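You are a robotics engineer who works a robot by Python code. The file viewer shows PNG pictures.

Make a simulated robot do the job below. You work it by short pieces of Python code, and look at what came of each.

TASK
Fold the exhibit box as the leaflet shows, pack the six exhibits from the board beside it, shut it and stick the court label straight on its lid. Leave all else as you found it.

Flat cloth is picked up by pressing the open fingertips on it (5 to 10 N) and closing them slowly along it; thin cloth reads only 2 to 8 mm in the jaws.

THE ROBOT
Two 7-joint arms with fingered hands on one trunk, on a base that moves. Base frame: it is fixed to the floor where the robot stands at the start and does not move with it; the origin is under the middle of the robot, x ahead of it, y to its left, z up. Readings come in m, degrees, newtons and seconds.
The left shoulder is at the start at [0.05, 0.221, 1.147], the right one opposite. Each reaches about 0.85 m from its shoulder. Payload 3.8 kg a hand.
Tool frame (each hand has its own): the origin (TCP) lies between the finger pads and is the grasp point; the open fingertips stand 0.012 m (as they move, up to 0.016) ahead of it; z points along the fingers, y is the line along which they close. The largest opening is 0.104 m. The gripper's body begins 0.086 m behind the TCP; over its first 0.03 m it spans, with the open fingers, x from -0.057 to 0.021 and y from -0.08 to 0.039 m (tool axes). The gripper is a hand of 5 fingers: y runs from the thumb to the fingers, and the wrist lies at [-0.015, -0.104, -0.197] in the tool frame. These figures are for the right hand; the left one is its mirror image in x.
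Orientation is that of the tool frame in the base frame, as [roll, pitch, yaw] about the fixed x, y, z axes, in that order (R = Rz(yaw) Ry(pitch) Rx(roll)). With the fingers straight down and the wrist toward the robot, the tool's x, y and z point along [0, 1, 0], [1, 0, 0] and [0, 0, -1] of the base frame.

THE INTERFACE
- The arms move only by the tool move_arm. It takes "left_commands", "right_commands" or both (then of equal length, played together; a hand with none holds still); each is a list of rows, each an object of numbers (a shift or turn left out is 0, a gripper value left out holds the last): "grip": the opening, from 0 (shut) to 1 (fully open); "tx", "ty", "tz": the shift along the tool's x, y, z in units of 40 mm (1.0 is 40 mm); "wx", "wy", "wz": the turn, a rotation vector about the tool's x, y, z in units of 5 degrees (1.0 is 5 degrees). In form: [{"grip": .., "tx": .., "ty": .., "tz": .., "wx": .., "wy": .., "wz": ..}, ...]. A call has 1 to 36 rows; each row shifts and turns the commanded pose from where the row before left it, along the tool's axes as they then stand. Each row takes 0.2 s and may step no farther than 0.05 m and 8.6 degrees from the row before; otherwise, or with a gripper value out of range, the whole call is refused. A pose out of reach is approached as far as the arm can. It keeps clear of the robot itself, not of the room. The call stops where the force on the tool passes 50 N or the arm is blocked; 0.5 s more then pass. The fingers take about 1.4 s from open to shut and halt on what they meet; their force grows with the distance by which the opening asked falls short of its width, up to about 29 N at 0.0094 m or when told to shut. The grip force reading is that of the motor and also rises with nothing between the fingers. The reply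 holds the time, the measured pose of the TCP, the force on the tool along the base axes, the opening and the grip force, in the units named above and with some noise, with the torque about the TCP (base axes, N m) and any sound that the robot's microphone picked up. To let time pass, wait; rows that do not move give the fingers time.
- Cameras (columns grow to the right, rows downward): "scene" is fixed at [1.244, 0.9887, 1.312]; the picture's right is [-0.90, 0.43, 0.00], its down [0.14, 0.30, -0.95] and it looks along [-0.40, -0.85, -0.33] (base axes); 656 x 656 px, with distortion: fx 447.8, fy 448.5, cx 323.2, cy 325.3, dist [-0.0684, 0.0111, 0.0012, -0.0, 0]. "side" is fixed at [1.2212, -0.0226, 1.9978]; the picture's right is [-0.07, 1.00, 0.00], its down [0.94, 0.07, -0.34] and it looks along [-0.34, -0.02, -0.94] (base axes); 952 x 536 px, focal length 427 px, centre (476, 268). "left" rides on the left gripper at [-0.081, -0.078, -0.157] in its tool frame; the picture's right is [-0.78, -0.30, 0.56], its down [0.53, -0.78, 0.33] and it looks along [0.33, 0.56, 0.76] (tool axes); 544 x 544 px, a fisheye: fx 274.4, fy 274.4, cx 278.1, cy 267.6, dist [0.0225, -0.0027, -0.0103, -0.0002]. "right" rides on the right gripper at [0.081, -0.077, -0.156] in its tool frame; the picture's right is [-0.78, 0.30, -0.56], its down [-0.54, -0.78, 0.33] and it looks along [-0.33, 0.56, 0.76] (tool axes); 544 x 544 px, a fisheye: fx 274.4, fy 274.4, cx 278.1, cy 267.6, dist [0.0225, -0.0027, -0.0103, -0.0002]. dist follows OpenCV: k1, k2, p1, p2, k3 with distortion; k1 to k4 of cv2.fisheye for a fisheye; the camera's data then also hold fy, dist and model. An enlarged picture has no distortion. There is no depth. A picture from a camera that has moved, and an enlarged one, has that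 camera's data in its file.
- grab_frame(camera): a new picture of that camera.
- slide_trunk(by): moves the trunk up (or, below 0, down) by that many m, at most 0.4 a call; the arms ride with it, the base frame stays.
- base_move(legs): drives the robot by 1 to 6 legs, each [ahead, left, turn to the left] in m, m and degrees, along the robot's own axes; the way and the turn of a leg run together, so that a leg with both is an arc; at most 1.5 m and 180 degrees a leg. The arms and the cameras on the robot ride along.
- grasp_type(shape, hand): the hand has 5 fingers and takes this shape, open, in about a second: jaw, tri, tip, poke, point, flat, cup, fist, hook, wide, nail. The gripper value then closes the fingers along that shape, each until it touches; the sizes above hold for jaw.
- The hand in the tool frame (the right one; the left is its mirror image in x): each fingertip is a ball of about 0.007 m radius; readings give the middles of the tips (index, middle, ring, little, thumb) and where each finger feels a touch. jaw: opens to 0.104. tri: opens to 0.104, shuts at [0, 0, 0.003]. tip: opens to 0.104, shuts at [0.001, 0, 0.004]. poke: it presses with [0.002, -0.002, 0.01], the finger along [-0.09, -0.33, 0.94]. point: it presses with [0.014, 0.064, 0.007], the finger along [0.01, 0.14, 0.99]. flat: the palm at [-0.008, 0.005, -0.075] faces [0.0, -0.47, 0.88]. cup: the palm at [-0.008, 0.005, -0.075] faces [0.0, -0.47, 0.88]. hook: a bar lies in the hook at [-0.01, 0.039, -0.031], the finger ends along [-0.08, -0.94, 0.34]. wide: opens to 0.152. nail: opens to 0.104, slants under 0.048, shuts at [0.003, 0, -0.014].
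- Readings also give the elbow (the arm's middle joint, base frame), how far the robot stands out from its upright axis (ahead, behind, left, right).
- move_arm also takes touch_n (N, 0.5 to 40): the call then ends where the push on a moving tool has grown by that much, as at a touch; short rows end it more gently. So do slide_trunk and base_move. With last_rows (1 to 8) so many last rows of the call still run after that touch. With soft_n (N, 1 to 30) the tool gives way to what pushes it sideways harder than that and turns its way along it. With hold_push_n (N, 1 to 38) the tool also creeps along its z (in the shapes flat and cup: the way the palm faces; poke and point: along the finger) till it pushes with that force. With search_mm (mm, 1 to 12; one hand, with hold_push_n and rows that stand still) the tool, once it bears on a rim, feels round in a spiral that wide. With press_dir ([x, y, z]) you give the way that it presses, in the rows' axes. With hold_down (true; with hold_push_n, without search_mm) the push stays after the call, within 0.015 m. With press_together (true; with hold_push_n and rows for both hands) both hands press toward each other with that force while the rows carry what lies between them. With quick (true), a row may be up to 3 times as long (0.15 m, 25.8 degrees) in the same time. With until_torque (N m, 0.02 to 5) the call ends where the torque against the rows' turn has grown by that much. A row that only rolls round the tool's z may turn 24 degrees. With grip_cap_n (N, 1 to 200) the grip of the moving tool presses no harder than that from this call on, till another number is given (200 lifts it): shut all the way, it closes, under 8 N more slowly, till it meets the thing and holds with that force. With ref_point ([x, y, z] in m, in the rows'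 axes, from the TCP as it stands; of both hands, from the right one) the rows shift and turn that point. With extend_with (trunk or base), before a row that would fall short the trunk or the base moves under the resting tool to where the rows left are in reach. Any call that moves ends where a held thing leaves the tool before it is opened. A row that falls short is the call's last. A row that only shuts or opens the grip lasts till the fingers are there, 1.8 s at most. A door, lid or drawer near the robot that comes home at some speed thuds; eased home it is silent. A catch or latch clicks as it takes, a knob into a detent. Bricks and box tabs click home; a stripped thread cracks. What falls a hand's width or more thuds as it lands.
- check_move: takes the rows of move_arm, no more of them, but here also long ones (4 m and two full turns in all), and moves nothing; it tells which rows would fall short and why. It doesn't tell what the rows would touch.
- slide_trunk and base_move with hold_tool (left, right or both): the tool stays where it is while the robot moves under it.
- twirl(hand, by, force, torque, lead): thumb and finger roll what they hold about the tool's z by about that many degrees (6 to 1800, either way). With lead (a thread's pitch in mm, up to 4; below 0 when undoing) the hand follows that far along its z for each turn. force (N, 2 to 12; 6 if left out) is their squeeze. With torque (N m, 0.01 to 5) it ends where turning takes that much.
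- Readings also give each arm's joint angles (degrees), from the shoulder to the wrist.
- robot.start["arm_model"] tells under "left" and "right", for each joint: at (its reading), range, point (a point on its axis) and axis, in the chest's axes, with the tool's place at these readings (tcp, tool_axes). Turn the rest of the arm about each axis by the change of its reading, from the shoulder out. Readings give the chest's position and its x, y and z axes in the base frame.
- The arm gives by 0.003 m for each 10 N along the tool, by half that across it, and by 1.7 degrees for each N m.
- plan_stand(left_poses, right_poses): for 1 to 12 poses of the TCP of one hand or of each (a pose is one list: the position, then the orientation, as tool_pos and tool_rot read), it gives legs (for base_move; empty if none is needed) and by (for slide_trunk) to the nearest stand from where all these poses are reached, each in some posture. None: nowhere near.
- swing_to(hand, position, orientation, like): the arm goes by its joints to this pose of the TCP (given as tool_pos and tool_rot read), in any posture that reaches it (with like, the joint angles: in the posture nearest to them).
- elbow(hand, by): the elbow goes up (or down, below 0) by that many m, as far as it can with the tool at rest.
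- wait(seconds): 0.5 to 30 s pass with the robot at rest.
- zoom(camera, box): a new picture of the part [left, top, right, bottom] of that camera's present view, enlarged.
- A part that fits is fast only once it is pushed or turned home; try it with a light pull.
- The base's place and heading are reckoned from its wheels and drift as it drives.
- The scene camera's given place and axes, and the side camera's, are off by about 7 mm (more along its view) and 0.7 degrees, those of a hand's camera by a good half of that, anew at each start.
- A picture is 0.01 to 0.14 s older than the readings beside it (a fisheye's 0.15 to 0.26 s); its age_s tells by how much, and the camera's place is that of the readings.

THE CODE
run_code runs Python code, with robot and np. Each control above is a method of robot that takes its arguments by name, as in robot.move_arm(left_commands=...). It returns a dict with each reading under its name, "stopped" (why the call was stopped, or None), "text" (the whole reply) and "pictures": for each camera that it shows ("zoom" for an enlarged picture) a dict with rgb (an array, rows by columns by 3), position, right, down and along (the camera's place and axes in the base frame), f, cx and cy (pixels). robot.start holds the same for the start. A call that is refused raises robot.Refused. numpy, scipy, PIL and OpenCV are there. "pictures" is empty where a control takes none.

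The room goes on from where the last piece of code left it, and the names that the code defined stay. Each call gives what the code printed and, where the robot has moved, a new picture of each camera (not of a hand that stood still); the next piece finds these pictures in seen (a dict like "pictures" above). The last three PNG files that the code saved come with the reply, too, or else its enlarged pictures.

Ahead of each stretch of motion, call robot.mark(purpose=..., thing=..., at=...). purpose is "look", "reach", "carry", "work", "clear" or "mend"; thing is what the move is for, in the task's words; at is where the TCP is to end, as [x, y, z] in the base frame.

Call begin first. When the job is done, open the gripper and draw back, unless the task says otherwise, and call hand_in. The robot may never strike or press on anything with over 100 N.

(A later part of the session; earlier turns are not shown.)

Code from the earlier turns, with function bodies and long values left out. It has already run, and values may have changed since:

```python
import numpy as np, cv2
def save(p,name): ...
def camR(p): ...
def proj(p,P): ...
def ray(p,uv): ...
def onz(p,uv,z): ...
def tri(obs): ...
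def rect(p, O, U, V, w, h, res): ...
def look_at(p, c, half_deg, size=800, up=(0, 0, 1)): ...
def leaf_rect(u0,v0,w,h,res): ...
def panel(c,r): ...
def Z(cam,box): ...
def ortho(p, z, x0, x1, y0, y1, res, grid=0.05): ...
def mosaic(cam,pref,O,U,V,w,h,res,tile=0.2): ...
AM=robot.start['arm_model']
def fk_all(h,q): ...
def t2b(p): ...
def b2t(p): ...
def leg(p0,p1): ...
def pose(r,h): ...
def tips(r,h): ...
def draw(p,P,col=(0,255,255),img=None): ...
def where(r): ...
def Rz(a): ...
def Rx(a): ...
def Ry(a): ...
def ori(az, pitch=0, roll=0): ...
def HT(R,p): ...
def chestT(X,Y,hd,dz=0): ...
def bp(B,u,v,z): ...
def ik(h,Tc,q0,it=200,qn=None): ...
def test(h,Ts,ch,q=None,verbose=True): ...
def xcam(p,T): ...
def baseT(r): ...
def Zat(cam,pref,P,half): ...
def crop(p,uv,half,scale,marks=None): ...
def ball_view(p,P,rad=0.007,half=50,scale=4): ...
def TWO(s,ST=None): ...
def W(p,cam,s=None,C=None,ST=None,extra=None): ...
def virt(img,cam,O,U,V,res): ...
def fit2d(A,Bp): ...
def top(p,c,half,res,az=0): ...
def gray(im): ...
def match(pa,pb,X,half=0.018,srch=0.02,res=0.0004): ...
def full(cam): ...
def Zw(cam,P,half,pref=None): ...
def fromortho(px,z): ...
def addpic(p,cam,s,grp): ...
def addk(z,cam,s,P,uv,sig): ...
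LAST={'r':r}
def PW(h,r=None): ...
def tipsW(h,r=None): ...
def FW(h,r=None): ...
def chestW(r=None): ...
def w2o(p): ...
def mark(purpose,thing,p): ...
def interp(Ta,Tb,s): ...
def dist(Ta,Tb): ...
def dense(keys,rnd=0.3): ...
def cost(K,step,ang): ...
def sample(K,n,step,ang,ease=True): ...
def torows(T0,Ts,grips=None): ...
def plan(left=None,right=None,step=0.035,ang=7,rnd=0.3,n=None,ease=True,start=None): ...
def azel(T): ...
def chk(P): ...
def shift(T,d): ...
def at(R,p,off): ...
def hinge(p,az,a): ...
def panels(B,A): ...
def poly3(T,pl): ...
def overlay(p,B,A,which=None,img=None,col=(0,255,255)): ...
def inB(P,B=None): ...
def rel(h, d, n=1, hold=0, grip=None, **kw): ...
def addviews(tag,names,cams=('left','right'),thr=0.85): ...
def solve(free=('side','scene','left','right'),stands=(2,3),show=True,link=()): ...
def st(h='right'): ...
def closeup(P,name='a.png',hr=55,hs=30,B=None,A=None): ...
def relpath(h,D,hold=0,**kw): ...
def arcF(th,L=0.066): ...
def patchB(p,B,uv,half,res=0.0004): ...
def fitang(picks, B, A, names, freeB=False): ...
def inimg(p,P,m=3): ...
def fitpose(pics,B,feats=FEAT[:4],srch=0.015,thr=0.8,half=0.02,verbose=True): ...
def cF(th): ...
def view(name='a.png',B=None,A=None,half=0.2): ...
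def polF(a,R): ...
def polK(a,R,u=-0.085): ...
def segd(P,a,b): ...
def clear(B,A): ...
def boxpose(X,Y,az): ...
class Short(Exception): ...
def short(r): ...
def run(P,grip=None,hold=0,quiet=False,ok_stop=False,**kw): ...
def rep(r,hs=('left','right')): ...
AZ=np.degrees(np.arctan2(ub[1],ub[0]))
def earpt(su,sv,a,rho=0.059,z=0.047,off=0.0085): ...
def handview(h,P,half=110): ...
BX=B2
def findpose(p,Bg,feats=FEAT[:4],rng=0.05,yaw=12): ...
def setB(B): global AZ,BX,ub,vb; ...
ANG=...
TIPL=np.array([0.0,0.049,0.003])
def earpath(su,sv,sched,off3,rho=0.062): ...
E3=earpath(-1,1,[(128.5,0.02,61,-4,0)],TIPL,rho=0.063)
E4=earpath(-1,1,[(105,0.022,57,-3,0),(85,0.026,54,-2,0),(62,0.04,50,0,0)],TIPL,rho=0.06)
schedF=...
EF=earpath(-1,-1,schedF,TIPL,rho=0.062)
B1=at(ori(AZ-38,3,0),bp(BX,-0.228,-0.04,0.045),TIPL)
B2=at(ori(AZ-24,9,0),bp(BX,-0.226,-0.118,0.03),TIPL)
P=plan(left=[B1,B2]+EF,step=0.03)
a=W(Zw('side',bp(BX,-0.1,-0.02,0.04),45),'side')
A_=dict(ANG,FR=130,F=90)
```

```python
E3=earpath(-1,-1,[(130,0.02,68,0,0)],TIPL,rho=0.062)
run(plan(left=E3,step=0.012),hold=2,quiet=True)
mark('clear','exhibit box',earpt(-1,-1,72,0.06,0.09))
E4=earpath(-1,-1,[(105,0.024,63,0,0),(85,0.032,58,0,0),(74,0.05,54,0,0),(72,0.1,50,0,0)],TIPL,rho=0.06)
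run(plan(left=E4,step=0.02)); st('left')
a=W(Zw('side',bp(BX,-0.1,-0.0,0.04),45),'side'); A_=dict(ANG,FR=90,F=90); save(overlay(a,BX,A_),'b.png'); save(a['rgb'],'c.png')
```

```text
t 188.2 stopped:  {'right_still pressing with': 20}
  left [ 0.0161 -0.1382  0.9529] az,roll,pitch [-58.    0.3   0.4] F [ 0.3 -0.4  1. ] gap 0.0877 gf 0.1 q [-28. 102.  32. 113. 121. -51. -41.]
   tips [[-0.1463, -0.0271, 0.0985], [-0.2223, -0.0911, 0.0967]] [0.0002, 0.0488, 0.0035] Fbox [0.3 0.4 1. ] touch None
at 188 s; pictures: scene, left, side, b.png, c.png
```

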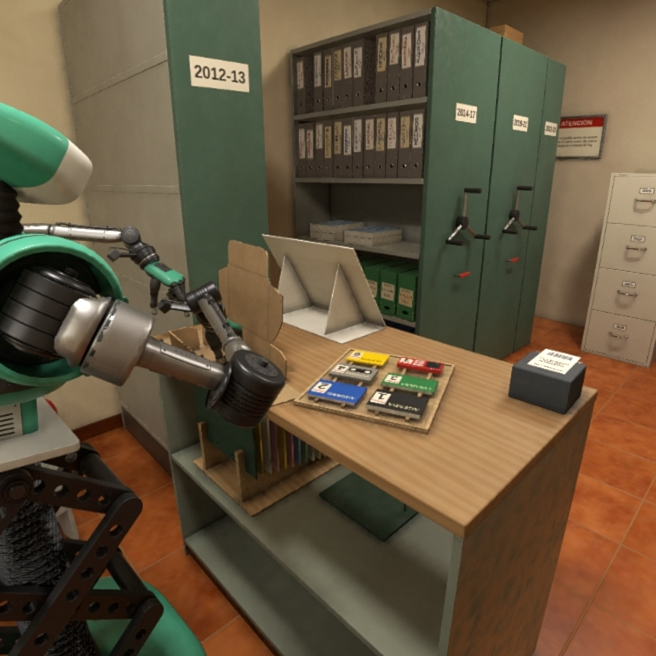

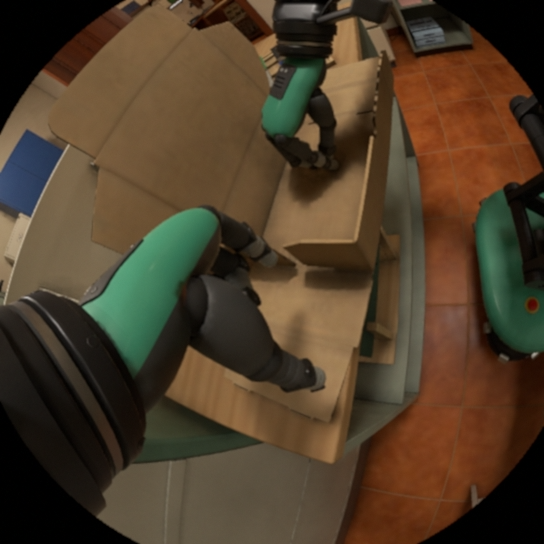

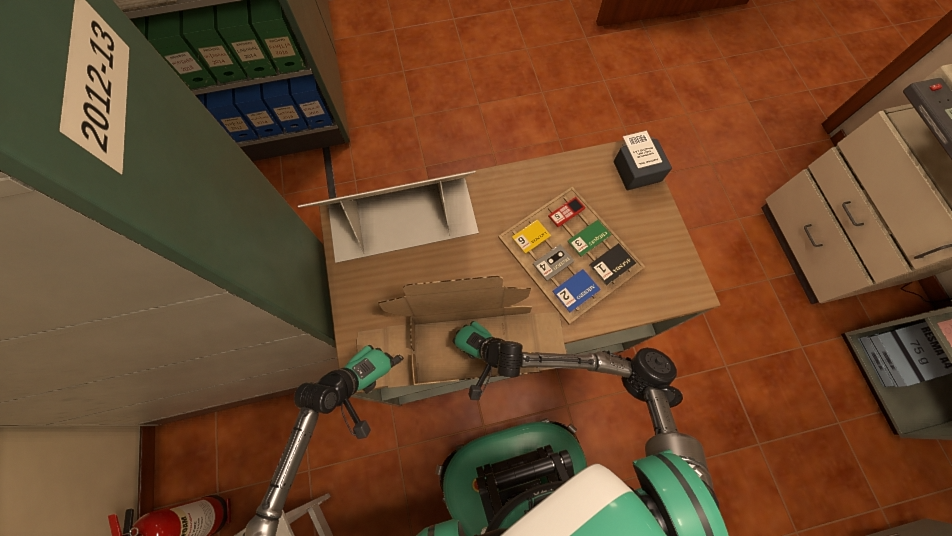

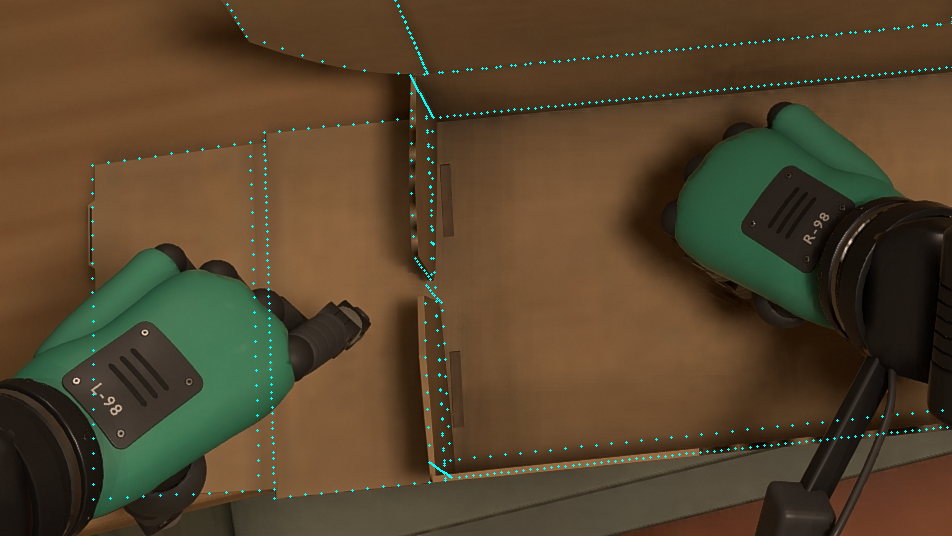

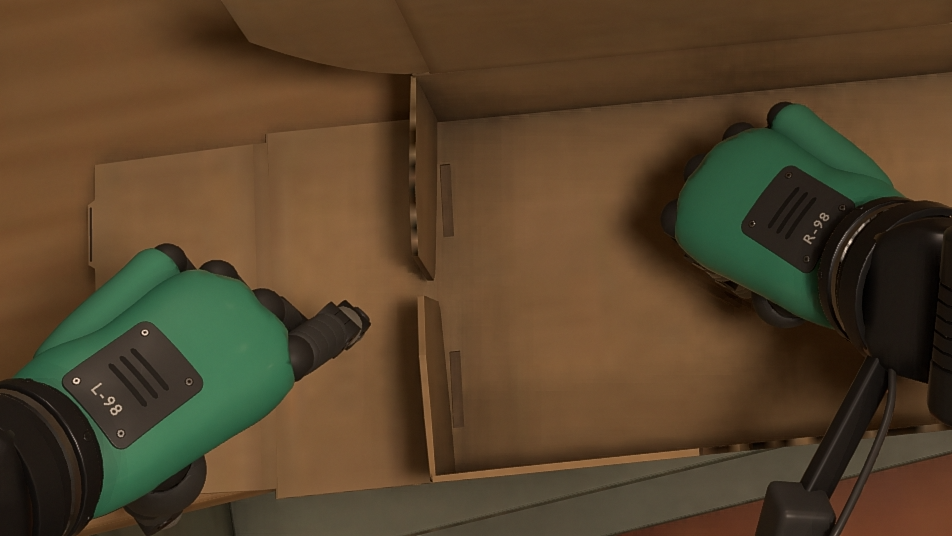

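```python
ANG.update(FR=88,F=84.5)
TIPR=np.array([0,0.049,0.003])
schedK2=[(-9,0.015,-5,-13,12),(10,0.014,5,-13,12),(35,0.014,22,-12,10),(60,0.016,38,-10,6),(85,0.018,50,-7,3),(105,0.019,57,-5,0),(122,0.02,60,-4,0)]
EK=earpath(1,1,schedK2,TIPR,rho=0.066)
A1r=at(ori(AZ-3,-13,12),bp(BX,0.226,0.075,0.075),TIPR)
A2r=at(ori(AZ-3,-13,12),bp(BX,0.224,0.104,0.032),TIPR)
UPR=at(ori(AZ+5,-5,10),bp(BX,0.215,0.02,0.115),TIPR)
TR=PW('right'); TL=PW('left')
R1=shift(TR,[0,0,0.10])
HL=HT(ori(AZ-42),bp(BX,-0.02,-0.002,0.018))
L1=HT(ori(AZ-44),bp(BX,-0.03,-0.005,0.105))
_=test('right',[R1,UPR,A1r,A2r]+EK,chestW(),np.array(LAST['r']['right_joint angles']))
EFr=earpath(1,-1,schedF,TIPR,rho=0.062)
B1r=at(ori(AZ+38,3,0),bp(BX,0.228,-0.04,0.045),TIPR)
B2r=at(ori(AZ+24,9,0),bp(BX,0.226,-0.118,0.03),TIPR)
_=test('right',[B1r,B2r]+EFr,chestW(),np.array(LAST['r']['right_joint angles']))
chk(plan(right=[R1,UPR,A1r,A2r]+EK+[B1r,B2r]+EFr)); print(AM['right']['range'])
```

```text
r err 0.0000 [ 69.  21. -59. 111.  46. -86.  36.] marg 29 el [-0.11 -0.71  1.02] wr [-0.03 -0.42  1.16]
r err 0.0000 [ 60.  59. -46. 139.  56. -93.  74.] marg 5 el [-0.21 -0.88  1.06] wr [-0.1  -0.59  1.17]
r err 0.0000 [ 59.  55. -47. 124.  58. -90.  71.] marg 20 el [-0.2  -0.86  1.05] wr [-0.02 -0.6   1.15]
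r err 0.0000 [ 53.  50. -46. 117.  51. -86.  66.] marg 27 el [-0.2  -0.85  1.02] wr [ 0.01 -0.61  1.1 ]
r err 0.0000 [ 54.  43. -50. 115.  45. -88.  71.] marg 27 el [-0.18 -0.82  1.  ] wr [ 0.01 -0.56  1.09]
r err 0.0000 [ 50.  47. -47. 118.  49. -85.  62.] marg 26 el [-0.19 -0.84  1.  ] wr [-0.   -0.58  1.09]
r err 0.0000 [ 48.  50. -45. 121.  55. -82.  45.] marg 23 el [-0.21 -0.85  1.  ] wr [-0.02 -0.59  1.09]
r err 0.0000 [ 48.  49. -46. 123.  57. -81.  30.] marg 21 el [-0.21 -0.84  1.  ] wr [-0.02 -0.58  1.09]
r err 0.0000 [ 47.  46. -46. 123.  56. -80.  19.] marg 21 el [-0.2  -0.83  0.99] wr [-0.03 -0.57  1.09]
r err 0.0000 [ 48.  43. -47. 122.  54. -79.  13.] marg 22 el [-0.19 -0.82  0.98] wr [-0.03 -0.55  1.08]
r err 0.0000 [ 49.  40. -47. 118.  54. -78.   9.] marg 26 el [-0.18 -0.81  0.98] wr [-0.01 -0.54  1.08]
r err 0.0598 [ 30.  86. -38. 144.  47. -54.  45.] marg 0 el [-0.31 -0.93  1.12] wr [-0.12 -0.67  1.08]
r err 0.4373 [ 52. 147. -78. 144.  -1. -26.  95.] marg 0 el [-0.51 -0.84  1.32] wr [-0.25 -0.87  1.12]
r err 0.5437 [ 54. 147. -89. 144.  -1. -40.  86.] marg 0 el [-0.52 -0.84  1.31] wr [-0.28 -0.87  1.08]
r err 0.5015 [ 60. 147. -79. 144.  17. -32.  77.] marg 0 el [-0.53 -0.84  1.29] wr [-0.25 -0.87  1.13]
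r err 0.0408 [ 23.  66. -40. 144.  32. -66.  42.] marg 0 el [-0.29 -0.9   1.02] wr [-0.14 -0.61  1.04]
r err 0.0000 [ 31.  58. -39. 140.  47. -69.  24.] marg 4 el [-0.27 -0.88  1.  ] wr [-0.11 -0.6   1.07]
r err 0.0000 [ 36.  52. -40. 133.  53. -71.  13.] marg 11 el [-0.24 -0.86  0.99] wr [-0.07 -0.59  1.07]
r err 0.0000 [ 39.  48. -42. 128.  56. -72.   6.] marg 16 el [-0.22 -0.84  0.98] wr [-0.06 -0.57  1.07]
r err 0.0000 [ 41.  44. -44. 126.  57. -73.   2.] marg 18 el [-0.21 -0.83  0.97] wr [-0.05 -0.56  1.07]
right: right hand would fall short: row 14, 15, 16, 17 (row 14: joint 4 at its end (1 is at the shoulder); short by 0.067 m and 14.0 degrees; another posture of the arm reaches the last pose; with extend_with the robot looks for a place from which the rows are in reach)
right fingertips at the last pose, as now bent (base frame): [[1.03, 0.058, 0.862], [1.012, 0.061, 0.863], [0.996, 0.062, 0.865], [0.982, 0.064, 0.877], [1.022, 0.057, 0.866]]
[[-66.0, 170.0], [-23.0, 147.0], [-147.0, 147.0], [2.0, 144.0], [-164.0, 164.0], [-115.0, 115.0], [-172.0, 172.0]]
at 188 s; pictures: scene, side
```

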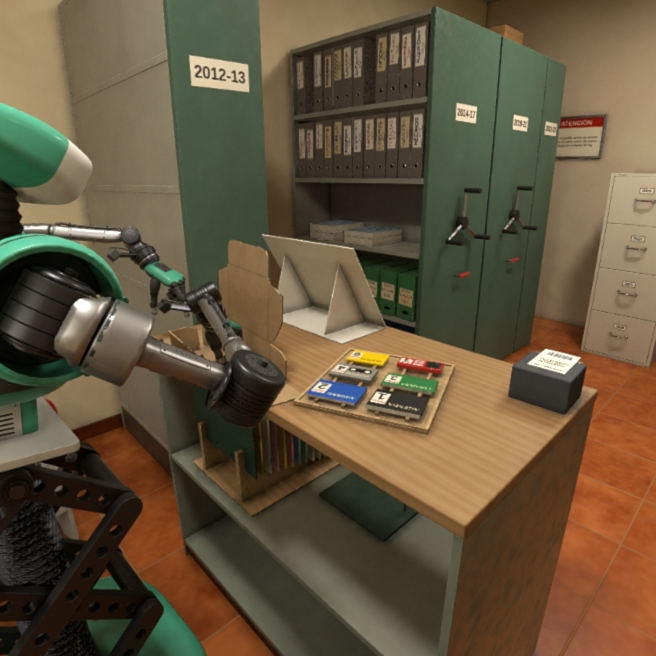

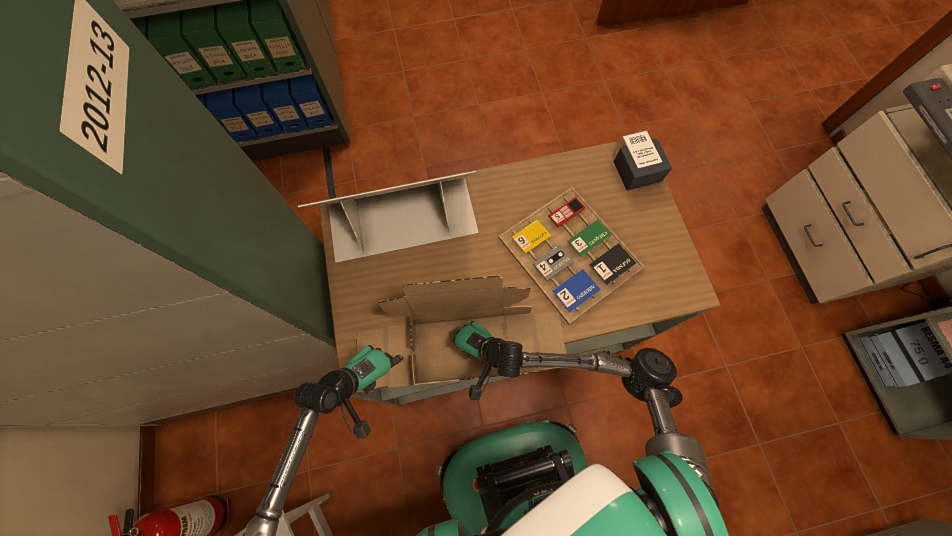

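```python
ch=chestW(); print(np.round(ch,3))
_,Pq,_=fk_all('right',np.array(LAST['r']['right_joint angles'])); print(np.round(Pq@ch[:3,:3].T+ch[:3,3],3))
schedFr=[(-12,0.016,34,7,-6),(10,0.015,38,7,-6),(35,0.017,45,5,-3),(60,0.019,52,1,0),(85,0.02,58,0,0),(105,0.02,64,0,0),(122,0.02,68,0,0)]
EFr=earpath(1,-1,schedFr,TIPR,rho=0.062)
B1r=at(ori(AZ+44,2,0),bp(BX,0.226,-0.04,0.04),TIPR)
B2r=at(ori(AZ+36,5,-4),bp(BX,0.222,-0.112,0.025),TIPR)
for dz in (0.10,0.15,0.2):
    print(dz); _=test('right',[EK[-1],B1r,B2r]+EFr[:3],shift(ch,[0,0,dz]),np.array([49,40,-47,118,54,-78,9.]))
print(robot.check_move(right_commands=torows(PW('right'),[B2r]))['text'])
```

```text
[[ 0.989 -0.049  0.139 -0.414]
 [ 0.049  0.999  0.007 -0.427]
 [-0.139  0.     0.99   1.153]
 [ 0.     0.     0.     1.   ]]
[[-0.367 -0.577  1.147]
 [-0.364 -0.646  1.147]
 [-0.298 -0.679  1.1  ]
 [-0.13  -0.731  0.991]
 [-0.081 -0.634  1.003]
 [-0.031 -0.424  1.059]
 [-0.006 -0.403  1.016]]
0.1
r err 0.0000 [ 36.  36. -47. 111.  45. -68.   2.] marg 33 el [-0.22 -0.79  1.04] wr [-0.01 -0.54  1.08]
r err 0.0000 [ 11.  75. -37. 139.  34. -46.  33.] marg 5 el [-0.32 -0.92  1.15] wr [-0.14 -0.65  1.09]
r err 0.0518 [  3.  75. -51. 144.  -5. -57.  60.] marg 0 el [-0.34 -0.92  1.15] wr [-0.23 -0.63  1.04]
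r err 0.0010 [  5.  58. -55. 144. -11. -66.  52.] marg 0 el [-0.34 -0.88  1.07] wr [-0.23 -0.57  1.05]
r err 0.0000 [  8.  61. -51. 142.  -3. -59.  48.] marg 2 el [-0.33 -0.89  1.08] wr [-0.21 -0.59  1.05]
r err 0.0000 [ 13.  61. -47. 137.  17. -52.  35.] marg 7 el [-0.32 -0.89  1.09] wr [-0.16 -0.6   1.05]
0.15
r err 0.0000 [ 32.  34. -48. 106.  41. -62.  -2.] marg 38 el [-0.24 -0.79  1.07] wr [-0.01 -0.54  1.08]
r err 0.0000 [  7.  68. -40. 132.  27. -43.  31.] marg 12 el [-0.33 -0.91  1.17] wr [-0.14 -0.65  1.09]
r err 0.0000 [ -0.  68. -52. 141. -12. -52.  59.] marg 3 el [-0.35 -0.91  1.17] wr [-0.24 -0.62  1.06]
r err 0.0000 [  3.  55. -57. 136. -17. -59.  55.] marg 8 el [-0.35 -0.87  1.11] wr [-0.23 -0.57  1.05]
r err 0.0000 [  6.  57. -54. 133.  -9. -53.  50.] marg 11 el [-0.34 -0.88  1.12] wr [-0.21 -0.59  1.05]
r err 0.0000 [ 11.  58. -50. 129.  11. -46.  35.] marg 15 el [-0.32 -0.88  1.12] wr [-0.16 -0.6   1.05]
0.2
r err 0.0000 [ 29.  32. -49.  98.  39. -56.  -5.] marg 46 el [-0.25 -0.77  1.11] wr [-0.01 -0.54  1.08]
r err 0.0000 [  4.  62. -41. 124.  23. -39.  27.] marg 20 el [-0.34 -0.89  1.19] wr [-0.14 -0.65  1.09]
r err 0.0000 [ -4.  62. -52. 131. -17. -46.  59.] marg 13 el [-0.37 -0.89  1.19] wr [-0.24 -0.62  1.06]
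r err 0.0000 [  1.  51. -57. 126. -22. -52.  57.] marg 18 el [-0.36 -0.86  1.14] wr [-0.23 -0.57  1.05]
r err 0.0000 [  4.  53. -55. 124. -15. -47.  52.] marg 20 el [-0.35 -0.86  1.15] wr [-0.21 -0.59  1.05]
r err 0.0000 [  9.  54. -52. 120.   6. -40.  36.] marg 24 el [-0.33 -0.87  1.16] wr [-0.16 -0.6   1.05]
right hand would fall short: row 1 (row 1: joint 4 at its end (1 is at the shoulder); short by 0.113 m and 5.0 degrees; the last pose is in reach with the trunk moved by 0.15 m; with extend_with the robot looks for a place from which the rows are in reach)
right fingertips at the last pose, as now bent (base frame): [[1.125, 0.176, 0.864], [1.112, 0.188, 0.867], [1.099, 0.198, 0.87], [1.09, 0.207, 0.883], [1.118, 0.18, 0.869]]
at 188 s; pictures: scene, side
```

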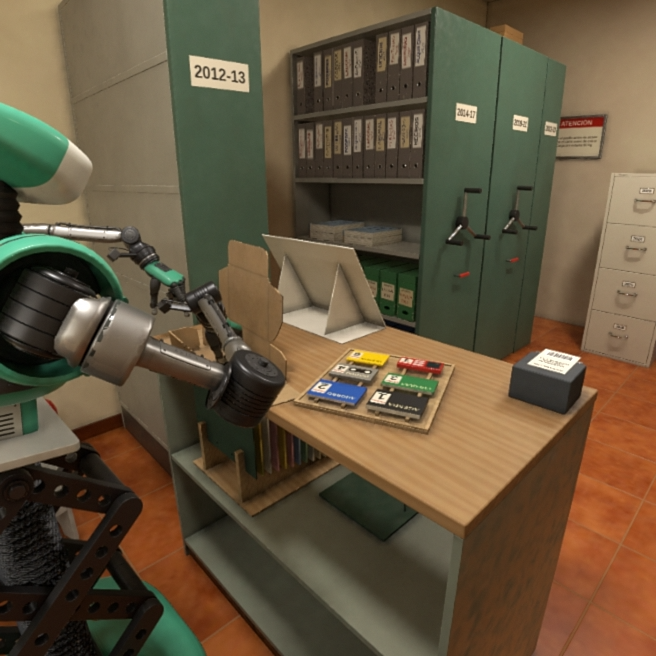

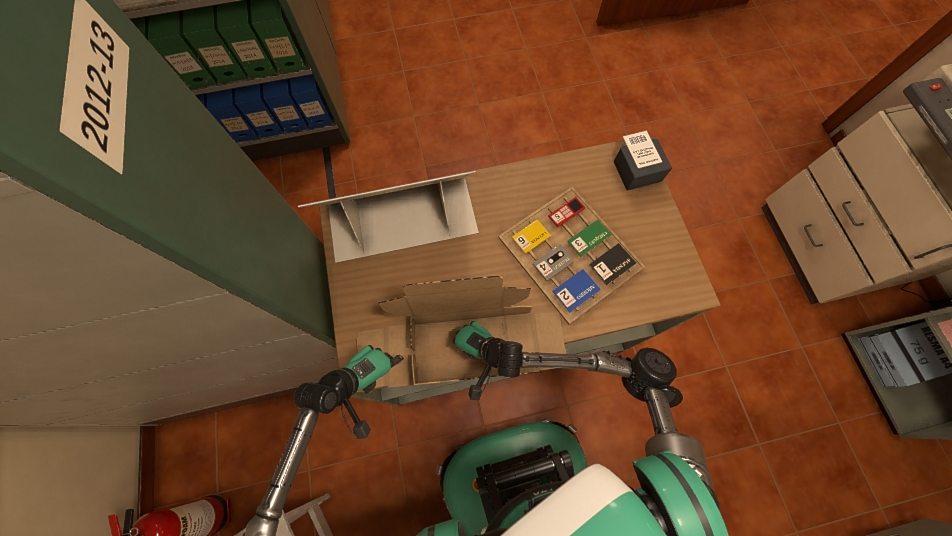

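```python
schedFr=[(-12,0.016,102,0,-9),(10,0.015,97,0,-10),(35,0.017,89,1,-7),(60,0.019,80,1,-3),(85,0.02,72,0,0),(105,0.02,68,0,0),(122,0.02,68,0,0)]
EFr=earpath(1,-1,schedFr,TIPR,rho=0.062)
B1r=at(ori(AZ+82,0,0),bp(BX,0.224,-0.04,0.04),TIPR)
B2r=at(ori(AZ+102,-2,-3),bp(BX,0.224,-0.11,0.025),TIPR)
_=test('right',[EK[-1],B1r,B2r]+EFr,ch,np.array([49,40,-47,118,54,-78,9.]))
UPR=at(ori(AZ+8,-9,10),bp(BX,0.212,0.04,0.115),TIPR)
chk(plan(right=[R1,UPR,A1r,A2r]+EK+[B1r,B2r]+EFr))
```

```text
r err 0.0000 [ 49.  39. -47. 118.  54. -78.   9.] marg 26 el [-0.18 -0.81  0.98] wr [-0.01 -0.54  1.08]
r err 0.0000 [ 28.  72. -26. 128.  92. -64. -31.] marg 16 el [-0.29 -0.92  1.06] wr [-0.05 -0.7   1.09]
r err 0.0000 [ 25.  75. -27. 134.  96. -67. -48.] marg 10 el [-0.3  -0.92  1.07] wr [-0.07 -0.68  1.08]
r err 0.0000 [ 27.  66. -31. 135.  84. -65. -44.] marg 9 el [-0.28 -0.9   1.03] wr [-0.08 -0.65  1.07]
r err 0.0000 [ 26.  66. -30. 133.  82. -63. -41.] marg 11 el [-0.28 -0.9   1.03] wr [-0.07 -0.65  1.07]
r err 0.0000 [ 29.  62. -31. 130.  79. -64. -33.] marg 14 el [-0.27 -0.89  1.02] wr [-0.06 -0.65  1.07]
r err 0.0000 [ 33.  57. -34. 128.  73. -67. -21.] marg 16 el [-0.26 -0.88  1.  ] wr [-0.05 -0.63  1.07]
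r err 0.0000 [ 38.  51. -38. 126.  66. -71.  -8.] marg 18 el [-0.24 -0.86  0.99] wr [-0.04 -0.6   1.07]
r err 0.0000 [ 40.  47. -42. 127.  60. -72.   0.] marg 17 el [-0.22 -0.84  0.98] wr [-0.05 -0.58  1.07]
r err 0.0000 [ 41.  44. -44. 126.  57. -73.   2.] marg 18 el [-0.21 -0.83  0.97] wr [-0.05 -0.56  1.07]
right: every row is in reach
right fingertips at the last pose, as now bent (base frame): [[1.03, 0.058, 0.862], [1.012, 0.061, 0.863], [0.996, 0.063, 0.865], [0.982, 0.064, 0.876], [1.021, 0.057, 0.866]]
at 188 s; pictures: scene, side
```

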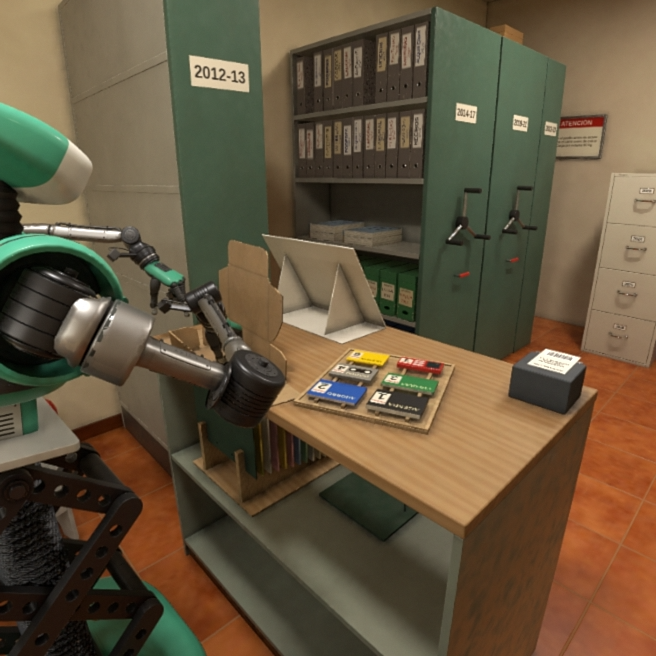

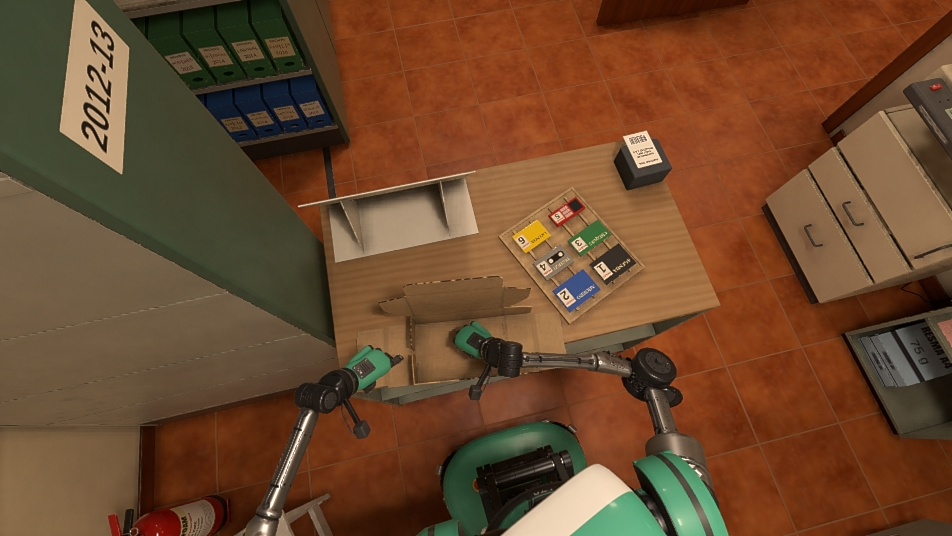

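```python
UPR=at(ori(AZ+4,-10,11),bp(BX,0.222,0.045,0.095),TIPR)
mark('reach','exhibit box',HL)
LAST['r']=robot.grasp_type(shape='jaw',hand='left')
rel('right',[0,0,0.028],n=2)
Rm=HT(ori(AZ+28,-4,4),bp(BX,0.11,-0.008,0.08))
L0=HT(ori(AZ-46),bp(BX,-0.13,-0.03,0.112))
L1=HT(ori(AZ-43),bp(BX,-0.035,-0.006,0.108))
P=plan(left=[L0,L1,HL],right=[Rm,UPR],step=0.03); 
run(P,grip={'left':0.0}); st('left')
LAST['r']=robot.grasp_type(shape='tip',hand='right')
mark('work','exhibit box',bp(BX,-0.02,-0.002,0.008))
r=rel('left',[0,0,-0.02],n=4,touch_n=3)
r=rel('left',[0,0,0],n=4,hold_push_n=20,hold_down=True); st('left'); st('right')
a,b=view(half=0.25); save(overlay(a,BX,ANG),'a.png')
```

```text
t 190.0 stopped:  {}
  right [ 0.0408 -0.3453  0.88  ] az,roll,pitch [40.  -0.3 -0.3] F [-1.  -0.2  0.5] gap 0.0001 gf 28.9 q [ 63.  24. -66. 110.  40. -77.  37.]
t 193.3 stopped:  {}
  left [ 0.0493 -0.309   0.8688] az,roll,pitch [-49.6  -0.2  -0.3] F [ 0.3  0.  -0.7] gap 0.0117 gf 0.0 q [-49. 139.  37. 115.  92. -18.  14.]
  right [ 0.0169 -0.5537  0.9573] az,roll,pitch [ -3.2  11.2 -10.1] F [ 0.2 -0.4  1.2] gap 0.0001 gf 28.9 q [ 54.  56. -40. 132.  58. -92.  67.]
   tips [[-0.0096, -0.0002, 0.0137], [-0.031, -0.0157, 0.0144]] [-0.005, 0.0083, 0.0039] Fbox [-0.1  0.3 -0.7] touch None
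t 195.3 stopped: stopped in row 3 (left hand): the force on the tool changed by as much as was asked; the c {}
  left [ 0.0487 -0.308   0.8647] az,roll,pitch [-49.6  -0.2  -0.3] F [1.2 0.1 0.4] gap 0.0 gf 28.9 q [-50. 139.  37. 114.  92. -17.  15.]
t 196.3 stopped:  {'left_mean force': [0.81, -0.81, 13.76], 'left_still pressing with': 20, 'right_mean force': [0.05, -0.02, 0.12]}
  left [ 0.05   -0.3097  0.8631] az,roll,pitch [-49.2   0.1   0.5] F [ 0.2  1.1 20.1] gap 0.0 gf 28.9 q [-50. 140.  36. 114.  89. -16.  18.]
   tips [[-0.0144, -0.0066, 0.009], [-0.02, -0.0007, 0.0114]] [-0.0058, -0.0007, 0.0029] Fbox [-1.1  0.  20.1] touch None
   tips [[0.2223, 0.0534, 0.0925], [0.2359, -0.0617, 0.1127]] [0.0007, 0.0577, 0.0027] Fbox [-0.6 -0.2  0.3] touch None
at 196 s; pictures: scene, right, left, side, a.png
```

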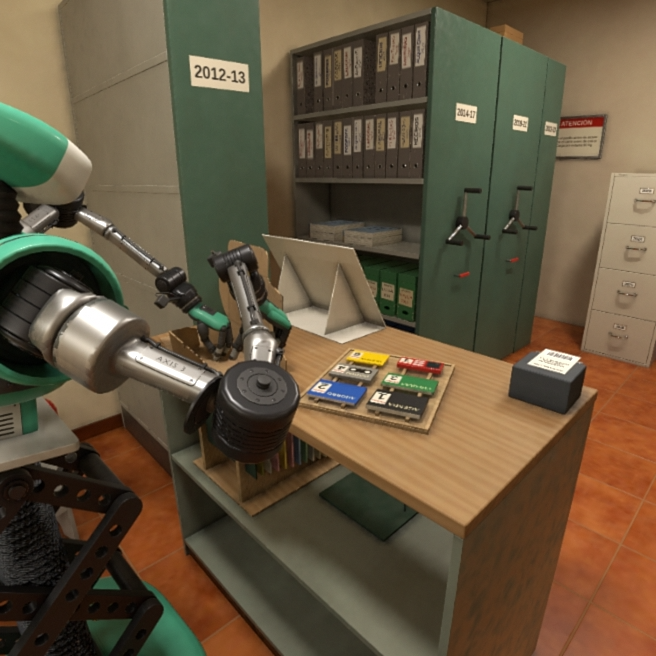

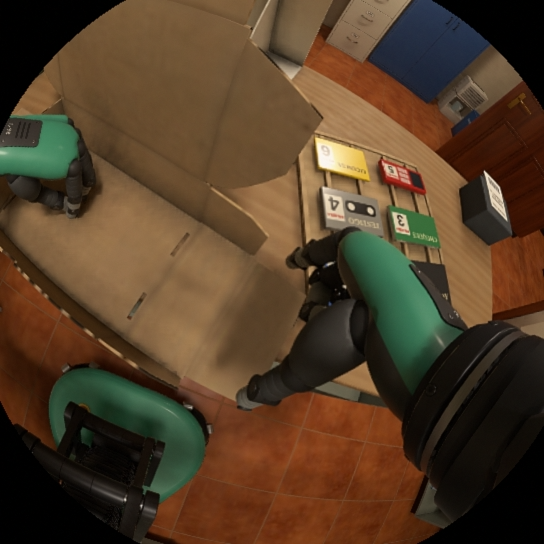

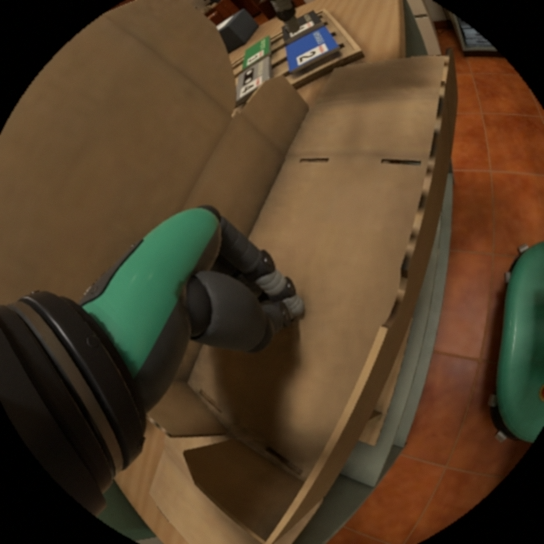

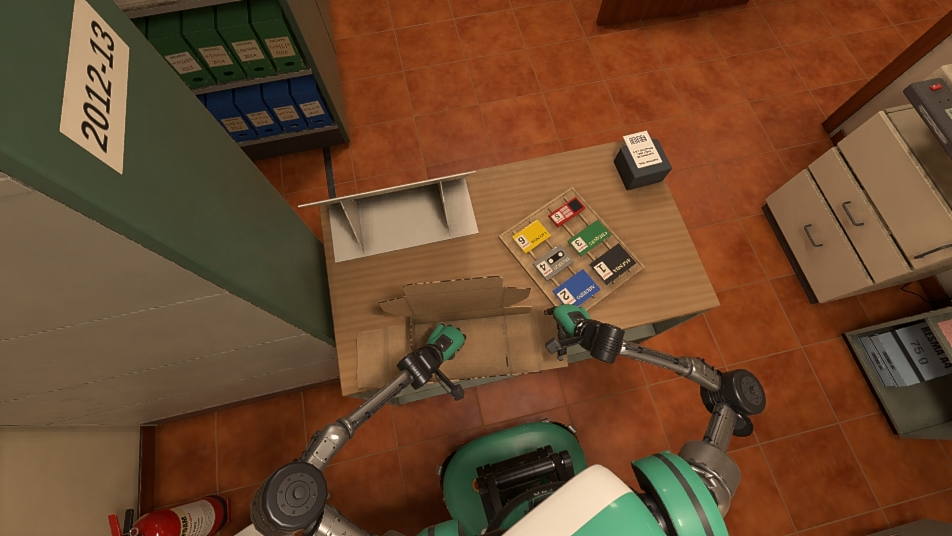

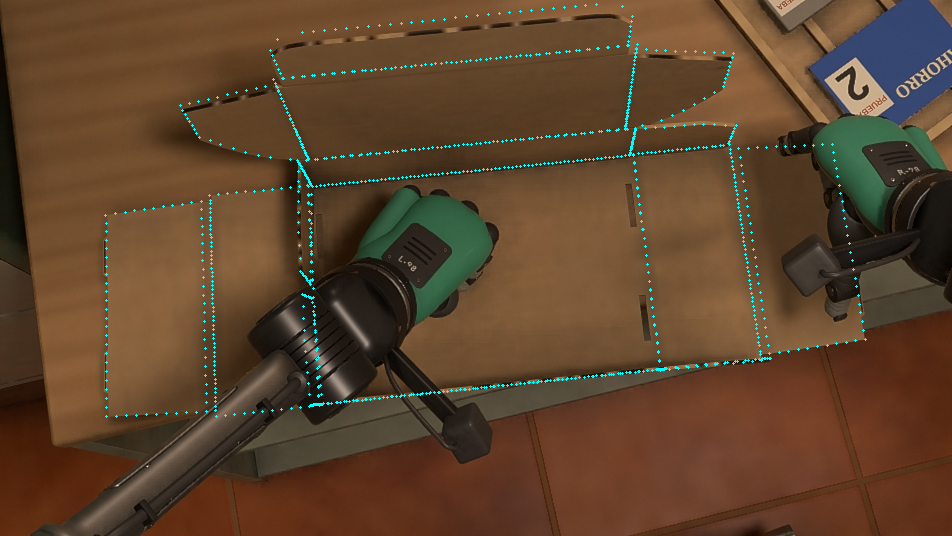

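```python
mark('reach','exhibit box',EK[0])
run(plan(right=[A1r,A2r,EK[0]],step=0.022),grip={'right':0.82}); st('right')
mark('work','exhibit box',EK[-1])
EK=earpath(1,1,schedK2[:4],TIPR,rho=0.066)+earpath(1,1,schedK2[4:],TIPR,rho=0.064)
r=run(plan(right=EK[1:],step=0.012,ang=5,rnd=0.25),touch_n=6,ok_stop=True); st('right')
a=W(Zw('side',bp(BX,0.1,0.03,0.04),45),'side'); A_=dict(ANG,KL=130); save(overlay(a,BX,A_),'b.png'); save(a['rgb'],'c.png')
```

```text
t 198.3 stopped:  {'left_still pressing with': 20, 'right_touch': [None, [-0.0043, 0.0241, -0.029], None, None, None]}
  right [ 0.0759 -0.5175  0.8797] az,roll,pitch [-12.5  12.  -13.2] F [-0.2 -1.4  0.2] gap 0.0808 gf 0.0 q [ 53.  43. -49. 115.  44. -89.  71.]
   tips [[0.1855, 0.0979, 0.0131], [0.1819, 0.0012, 0.0381]] [-0.0003, 0.0496, 0.0045] Fbox [ 1.4 -0.   0.2] touch [None, [-0.0043, 0.0241, -0.029], None, None, None]
t 204.4 stopped:  {'left_still pressing with': 20, 'right_touch': [[0.0004, 0.0568, -0.0133], None, None, None, None]}
  right [ 0.0328 -0.4599  0.8767] az,roll,pitch [52.2 -0.3 -3.7] F [-0.2 -0.6  0.2] gap 0.0825 gf 0.1 q [ 56.  43. -55. 118.  57. -73.  12.]
   tips [[0.0906, 0.0254, 0.0178], [0.1763, -0.0252, 0.0269]] [-0.0003, 0.0496, 0.0045] Fbox [ 0.6 -0.2  0.2] touch [[0.0004, 0.0568, -0.0133], None, None, None, None]
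at 204 s; pictures: scene, right, side, b.png, c.png
```

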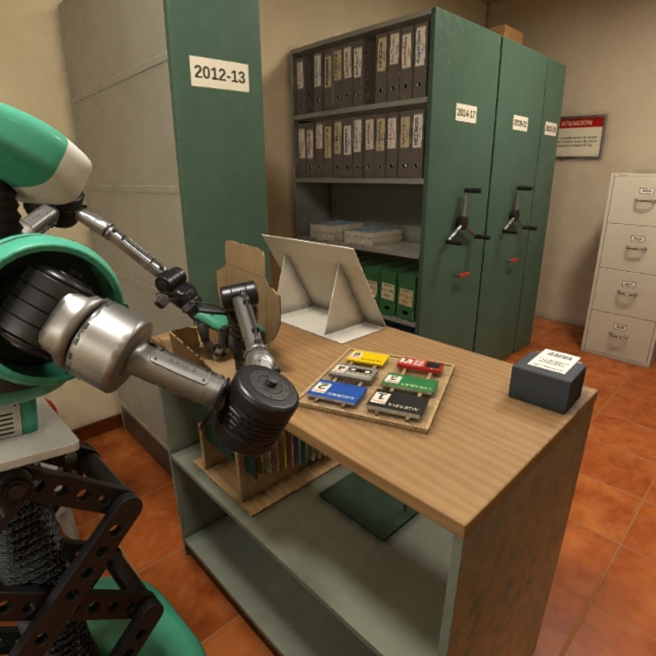

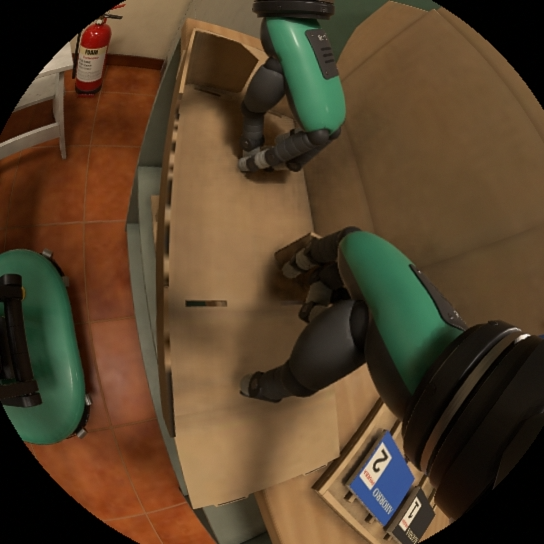

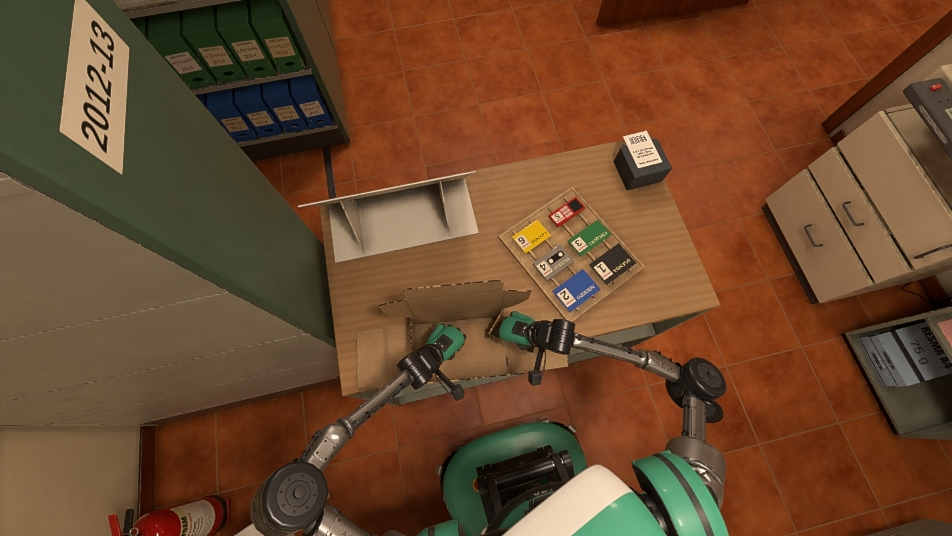

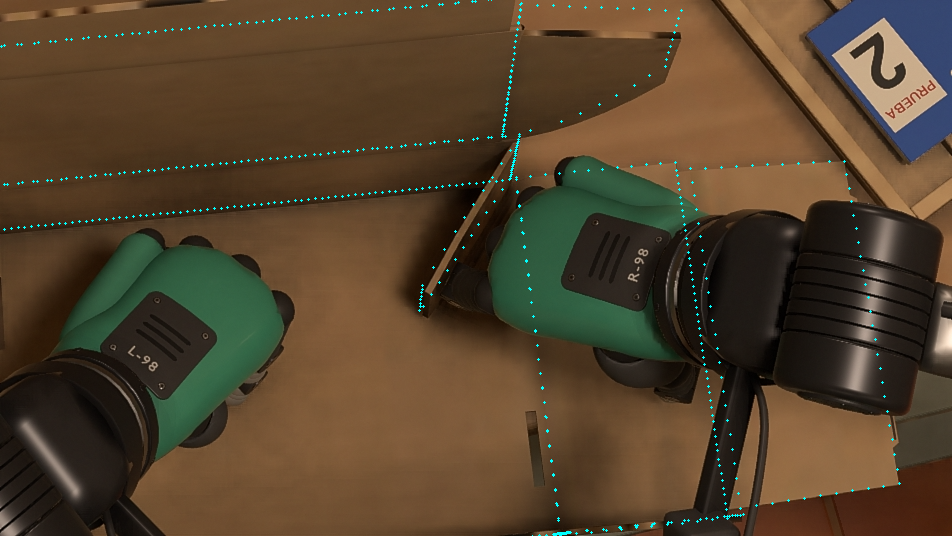

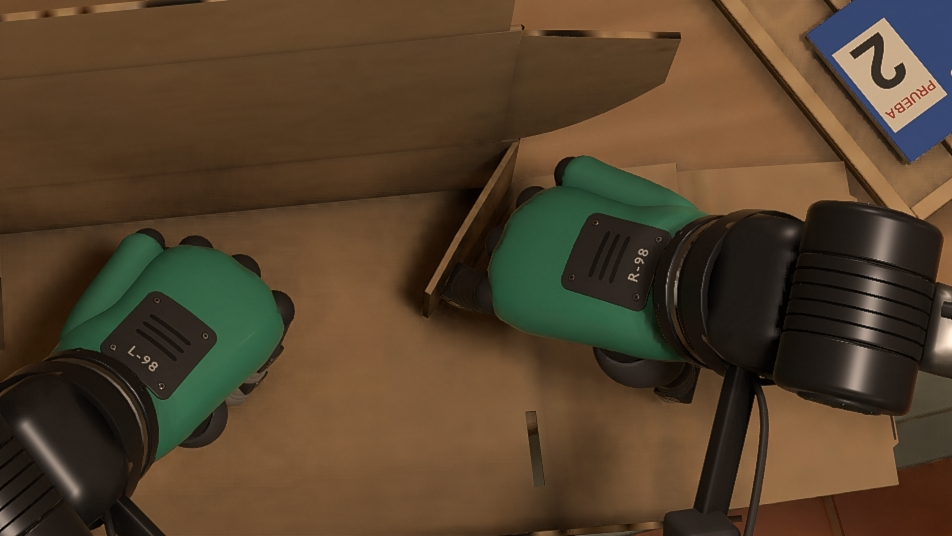

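```python
run(plan(right=earpath(1,1,[(128,0.02,61,-4,0)],TIPR,rho=0.064),step=0.012),hold=2,quiet=True)
mark('reach','exhibit box',EFr[0])
E4=earpath(1,1,[(105,0.022,60,-3,0),(85,0.026,60,-2,0),(62,0.036,64,0,0)],TIPR,rho=0.06)
run(plan(right=E4+[B1r,B2r,EFr[0]],step=0.022)); st('right')
mark('work','exhibit box',EFr[-1])
r=run(plan(right=EFr[1:],step=0.012,ang=5,rnd=0.25),touch_n=5,ok_stop=True); st('right')
a=W(Zw('side',bp(BX,0.1,0.0,0.04),45),'side'); A_=dict(ANG,KL=90,FL=130); save(overlay(a,BX,A_),'b.png'); save(a['rgb'],'c.png')
```

```text
t 208.5 stopped:  {'left_still pressing with': 20}
  right [-0.0698 -0.544   0.8704] az,roll,pitch [94.6 -8.9 -0.3] F [-0.1 -0.2  0.2] gap 0.0826 gf 0.1 q [ 41.  72. -47. 134.  88. -58. -44.]
   tips [[0.182, -0.1011, 0.0153], [0.2789, -0.0798, 0.0176]] [0.001, 0.0489, 0.0035] Fbox [ 0.2 -0.1  0.2] touch None
t 214.0 stopped:  {'left_still pressing with': 20, 'right_touch': [[0.0117, 0.0518, -0.0384], None, None, None, None]}
  right [-0.0111 -0.4606  0.8745] az,roll,pitch [60.2  0.1  0.3] F [ 0.3 -1.5 -0.2] gap 0.0807 gf 0.0 q [ 48.  49. -52. 126.  59. -68.   6.]
   tips [[0.0935, -0.0236, 0.0196], [0.1858, -0.0623, 0.0212]] [-0.0006, 0.0498, 0.004] Fbox [ 1.5  0.4 -0.2] touch [[0.0117, 0.0518, -0.0384], None, None, None, None]
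at 214 s; pictures: scene, right, side, b.png, c.png
```

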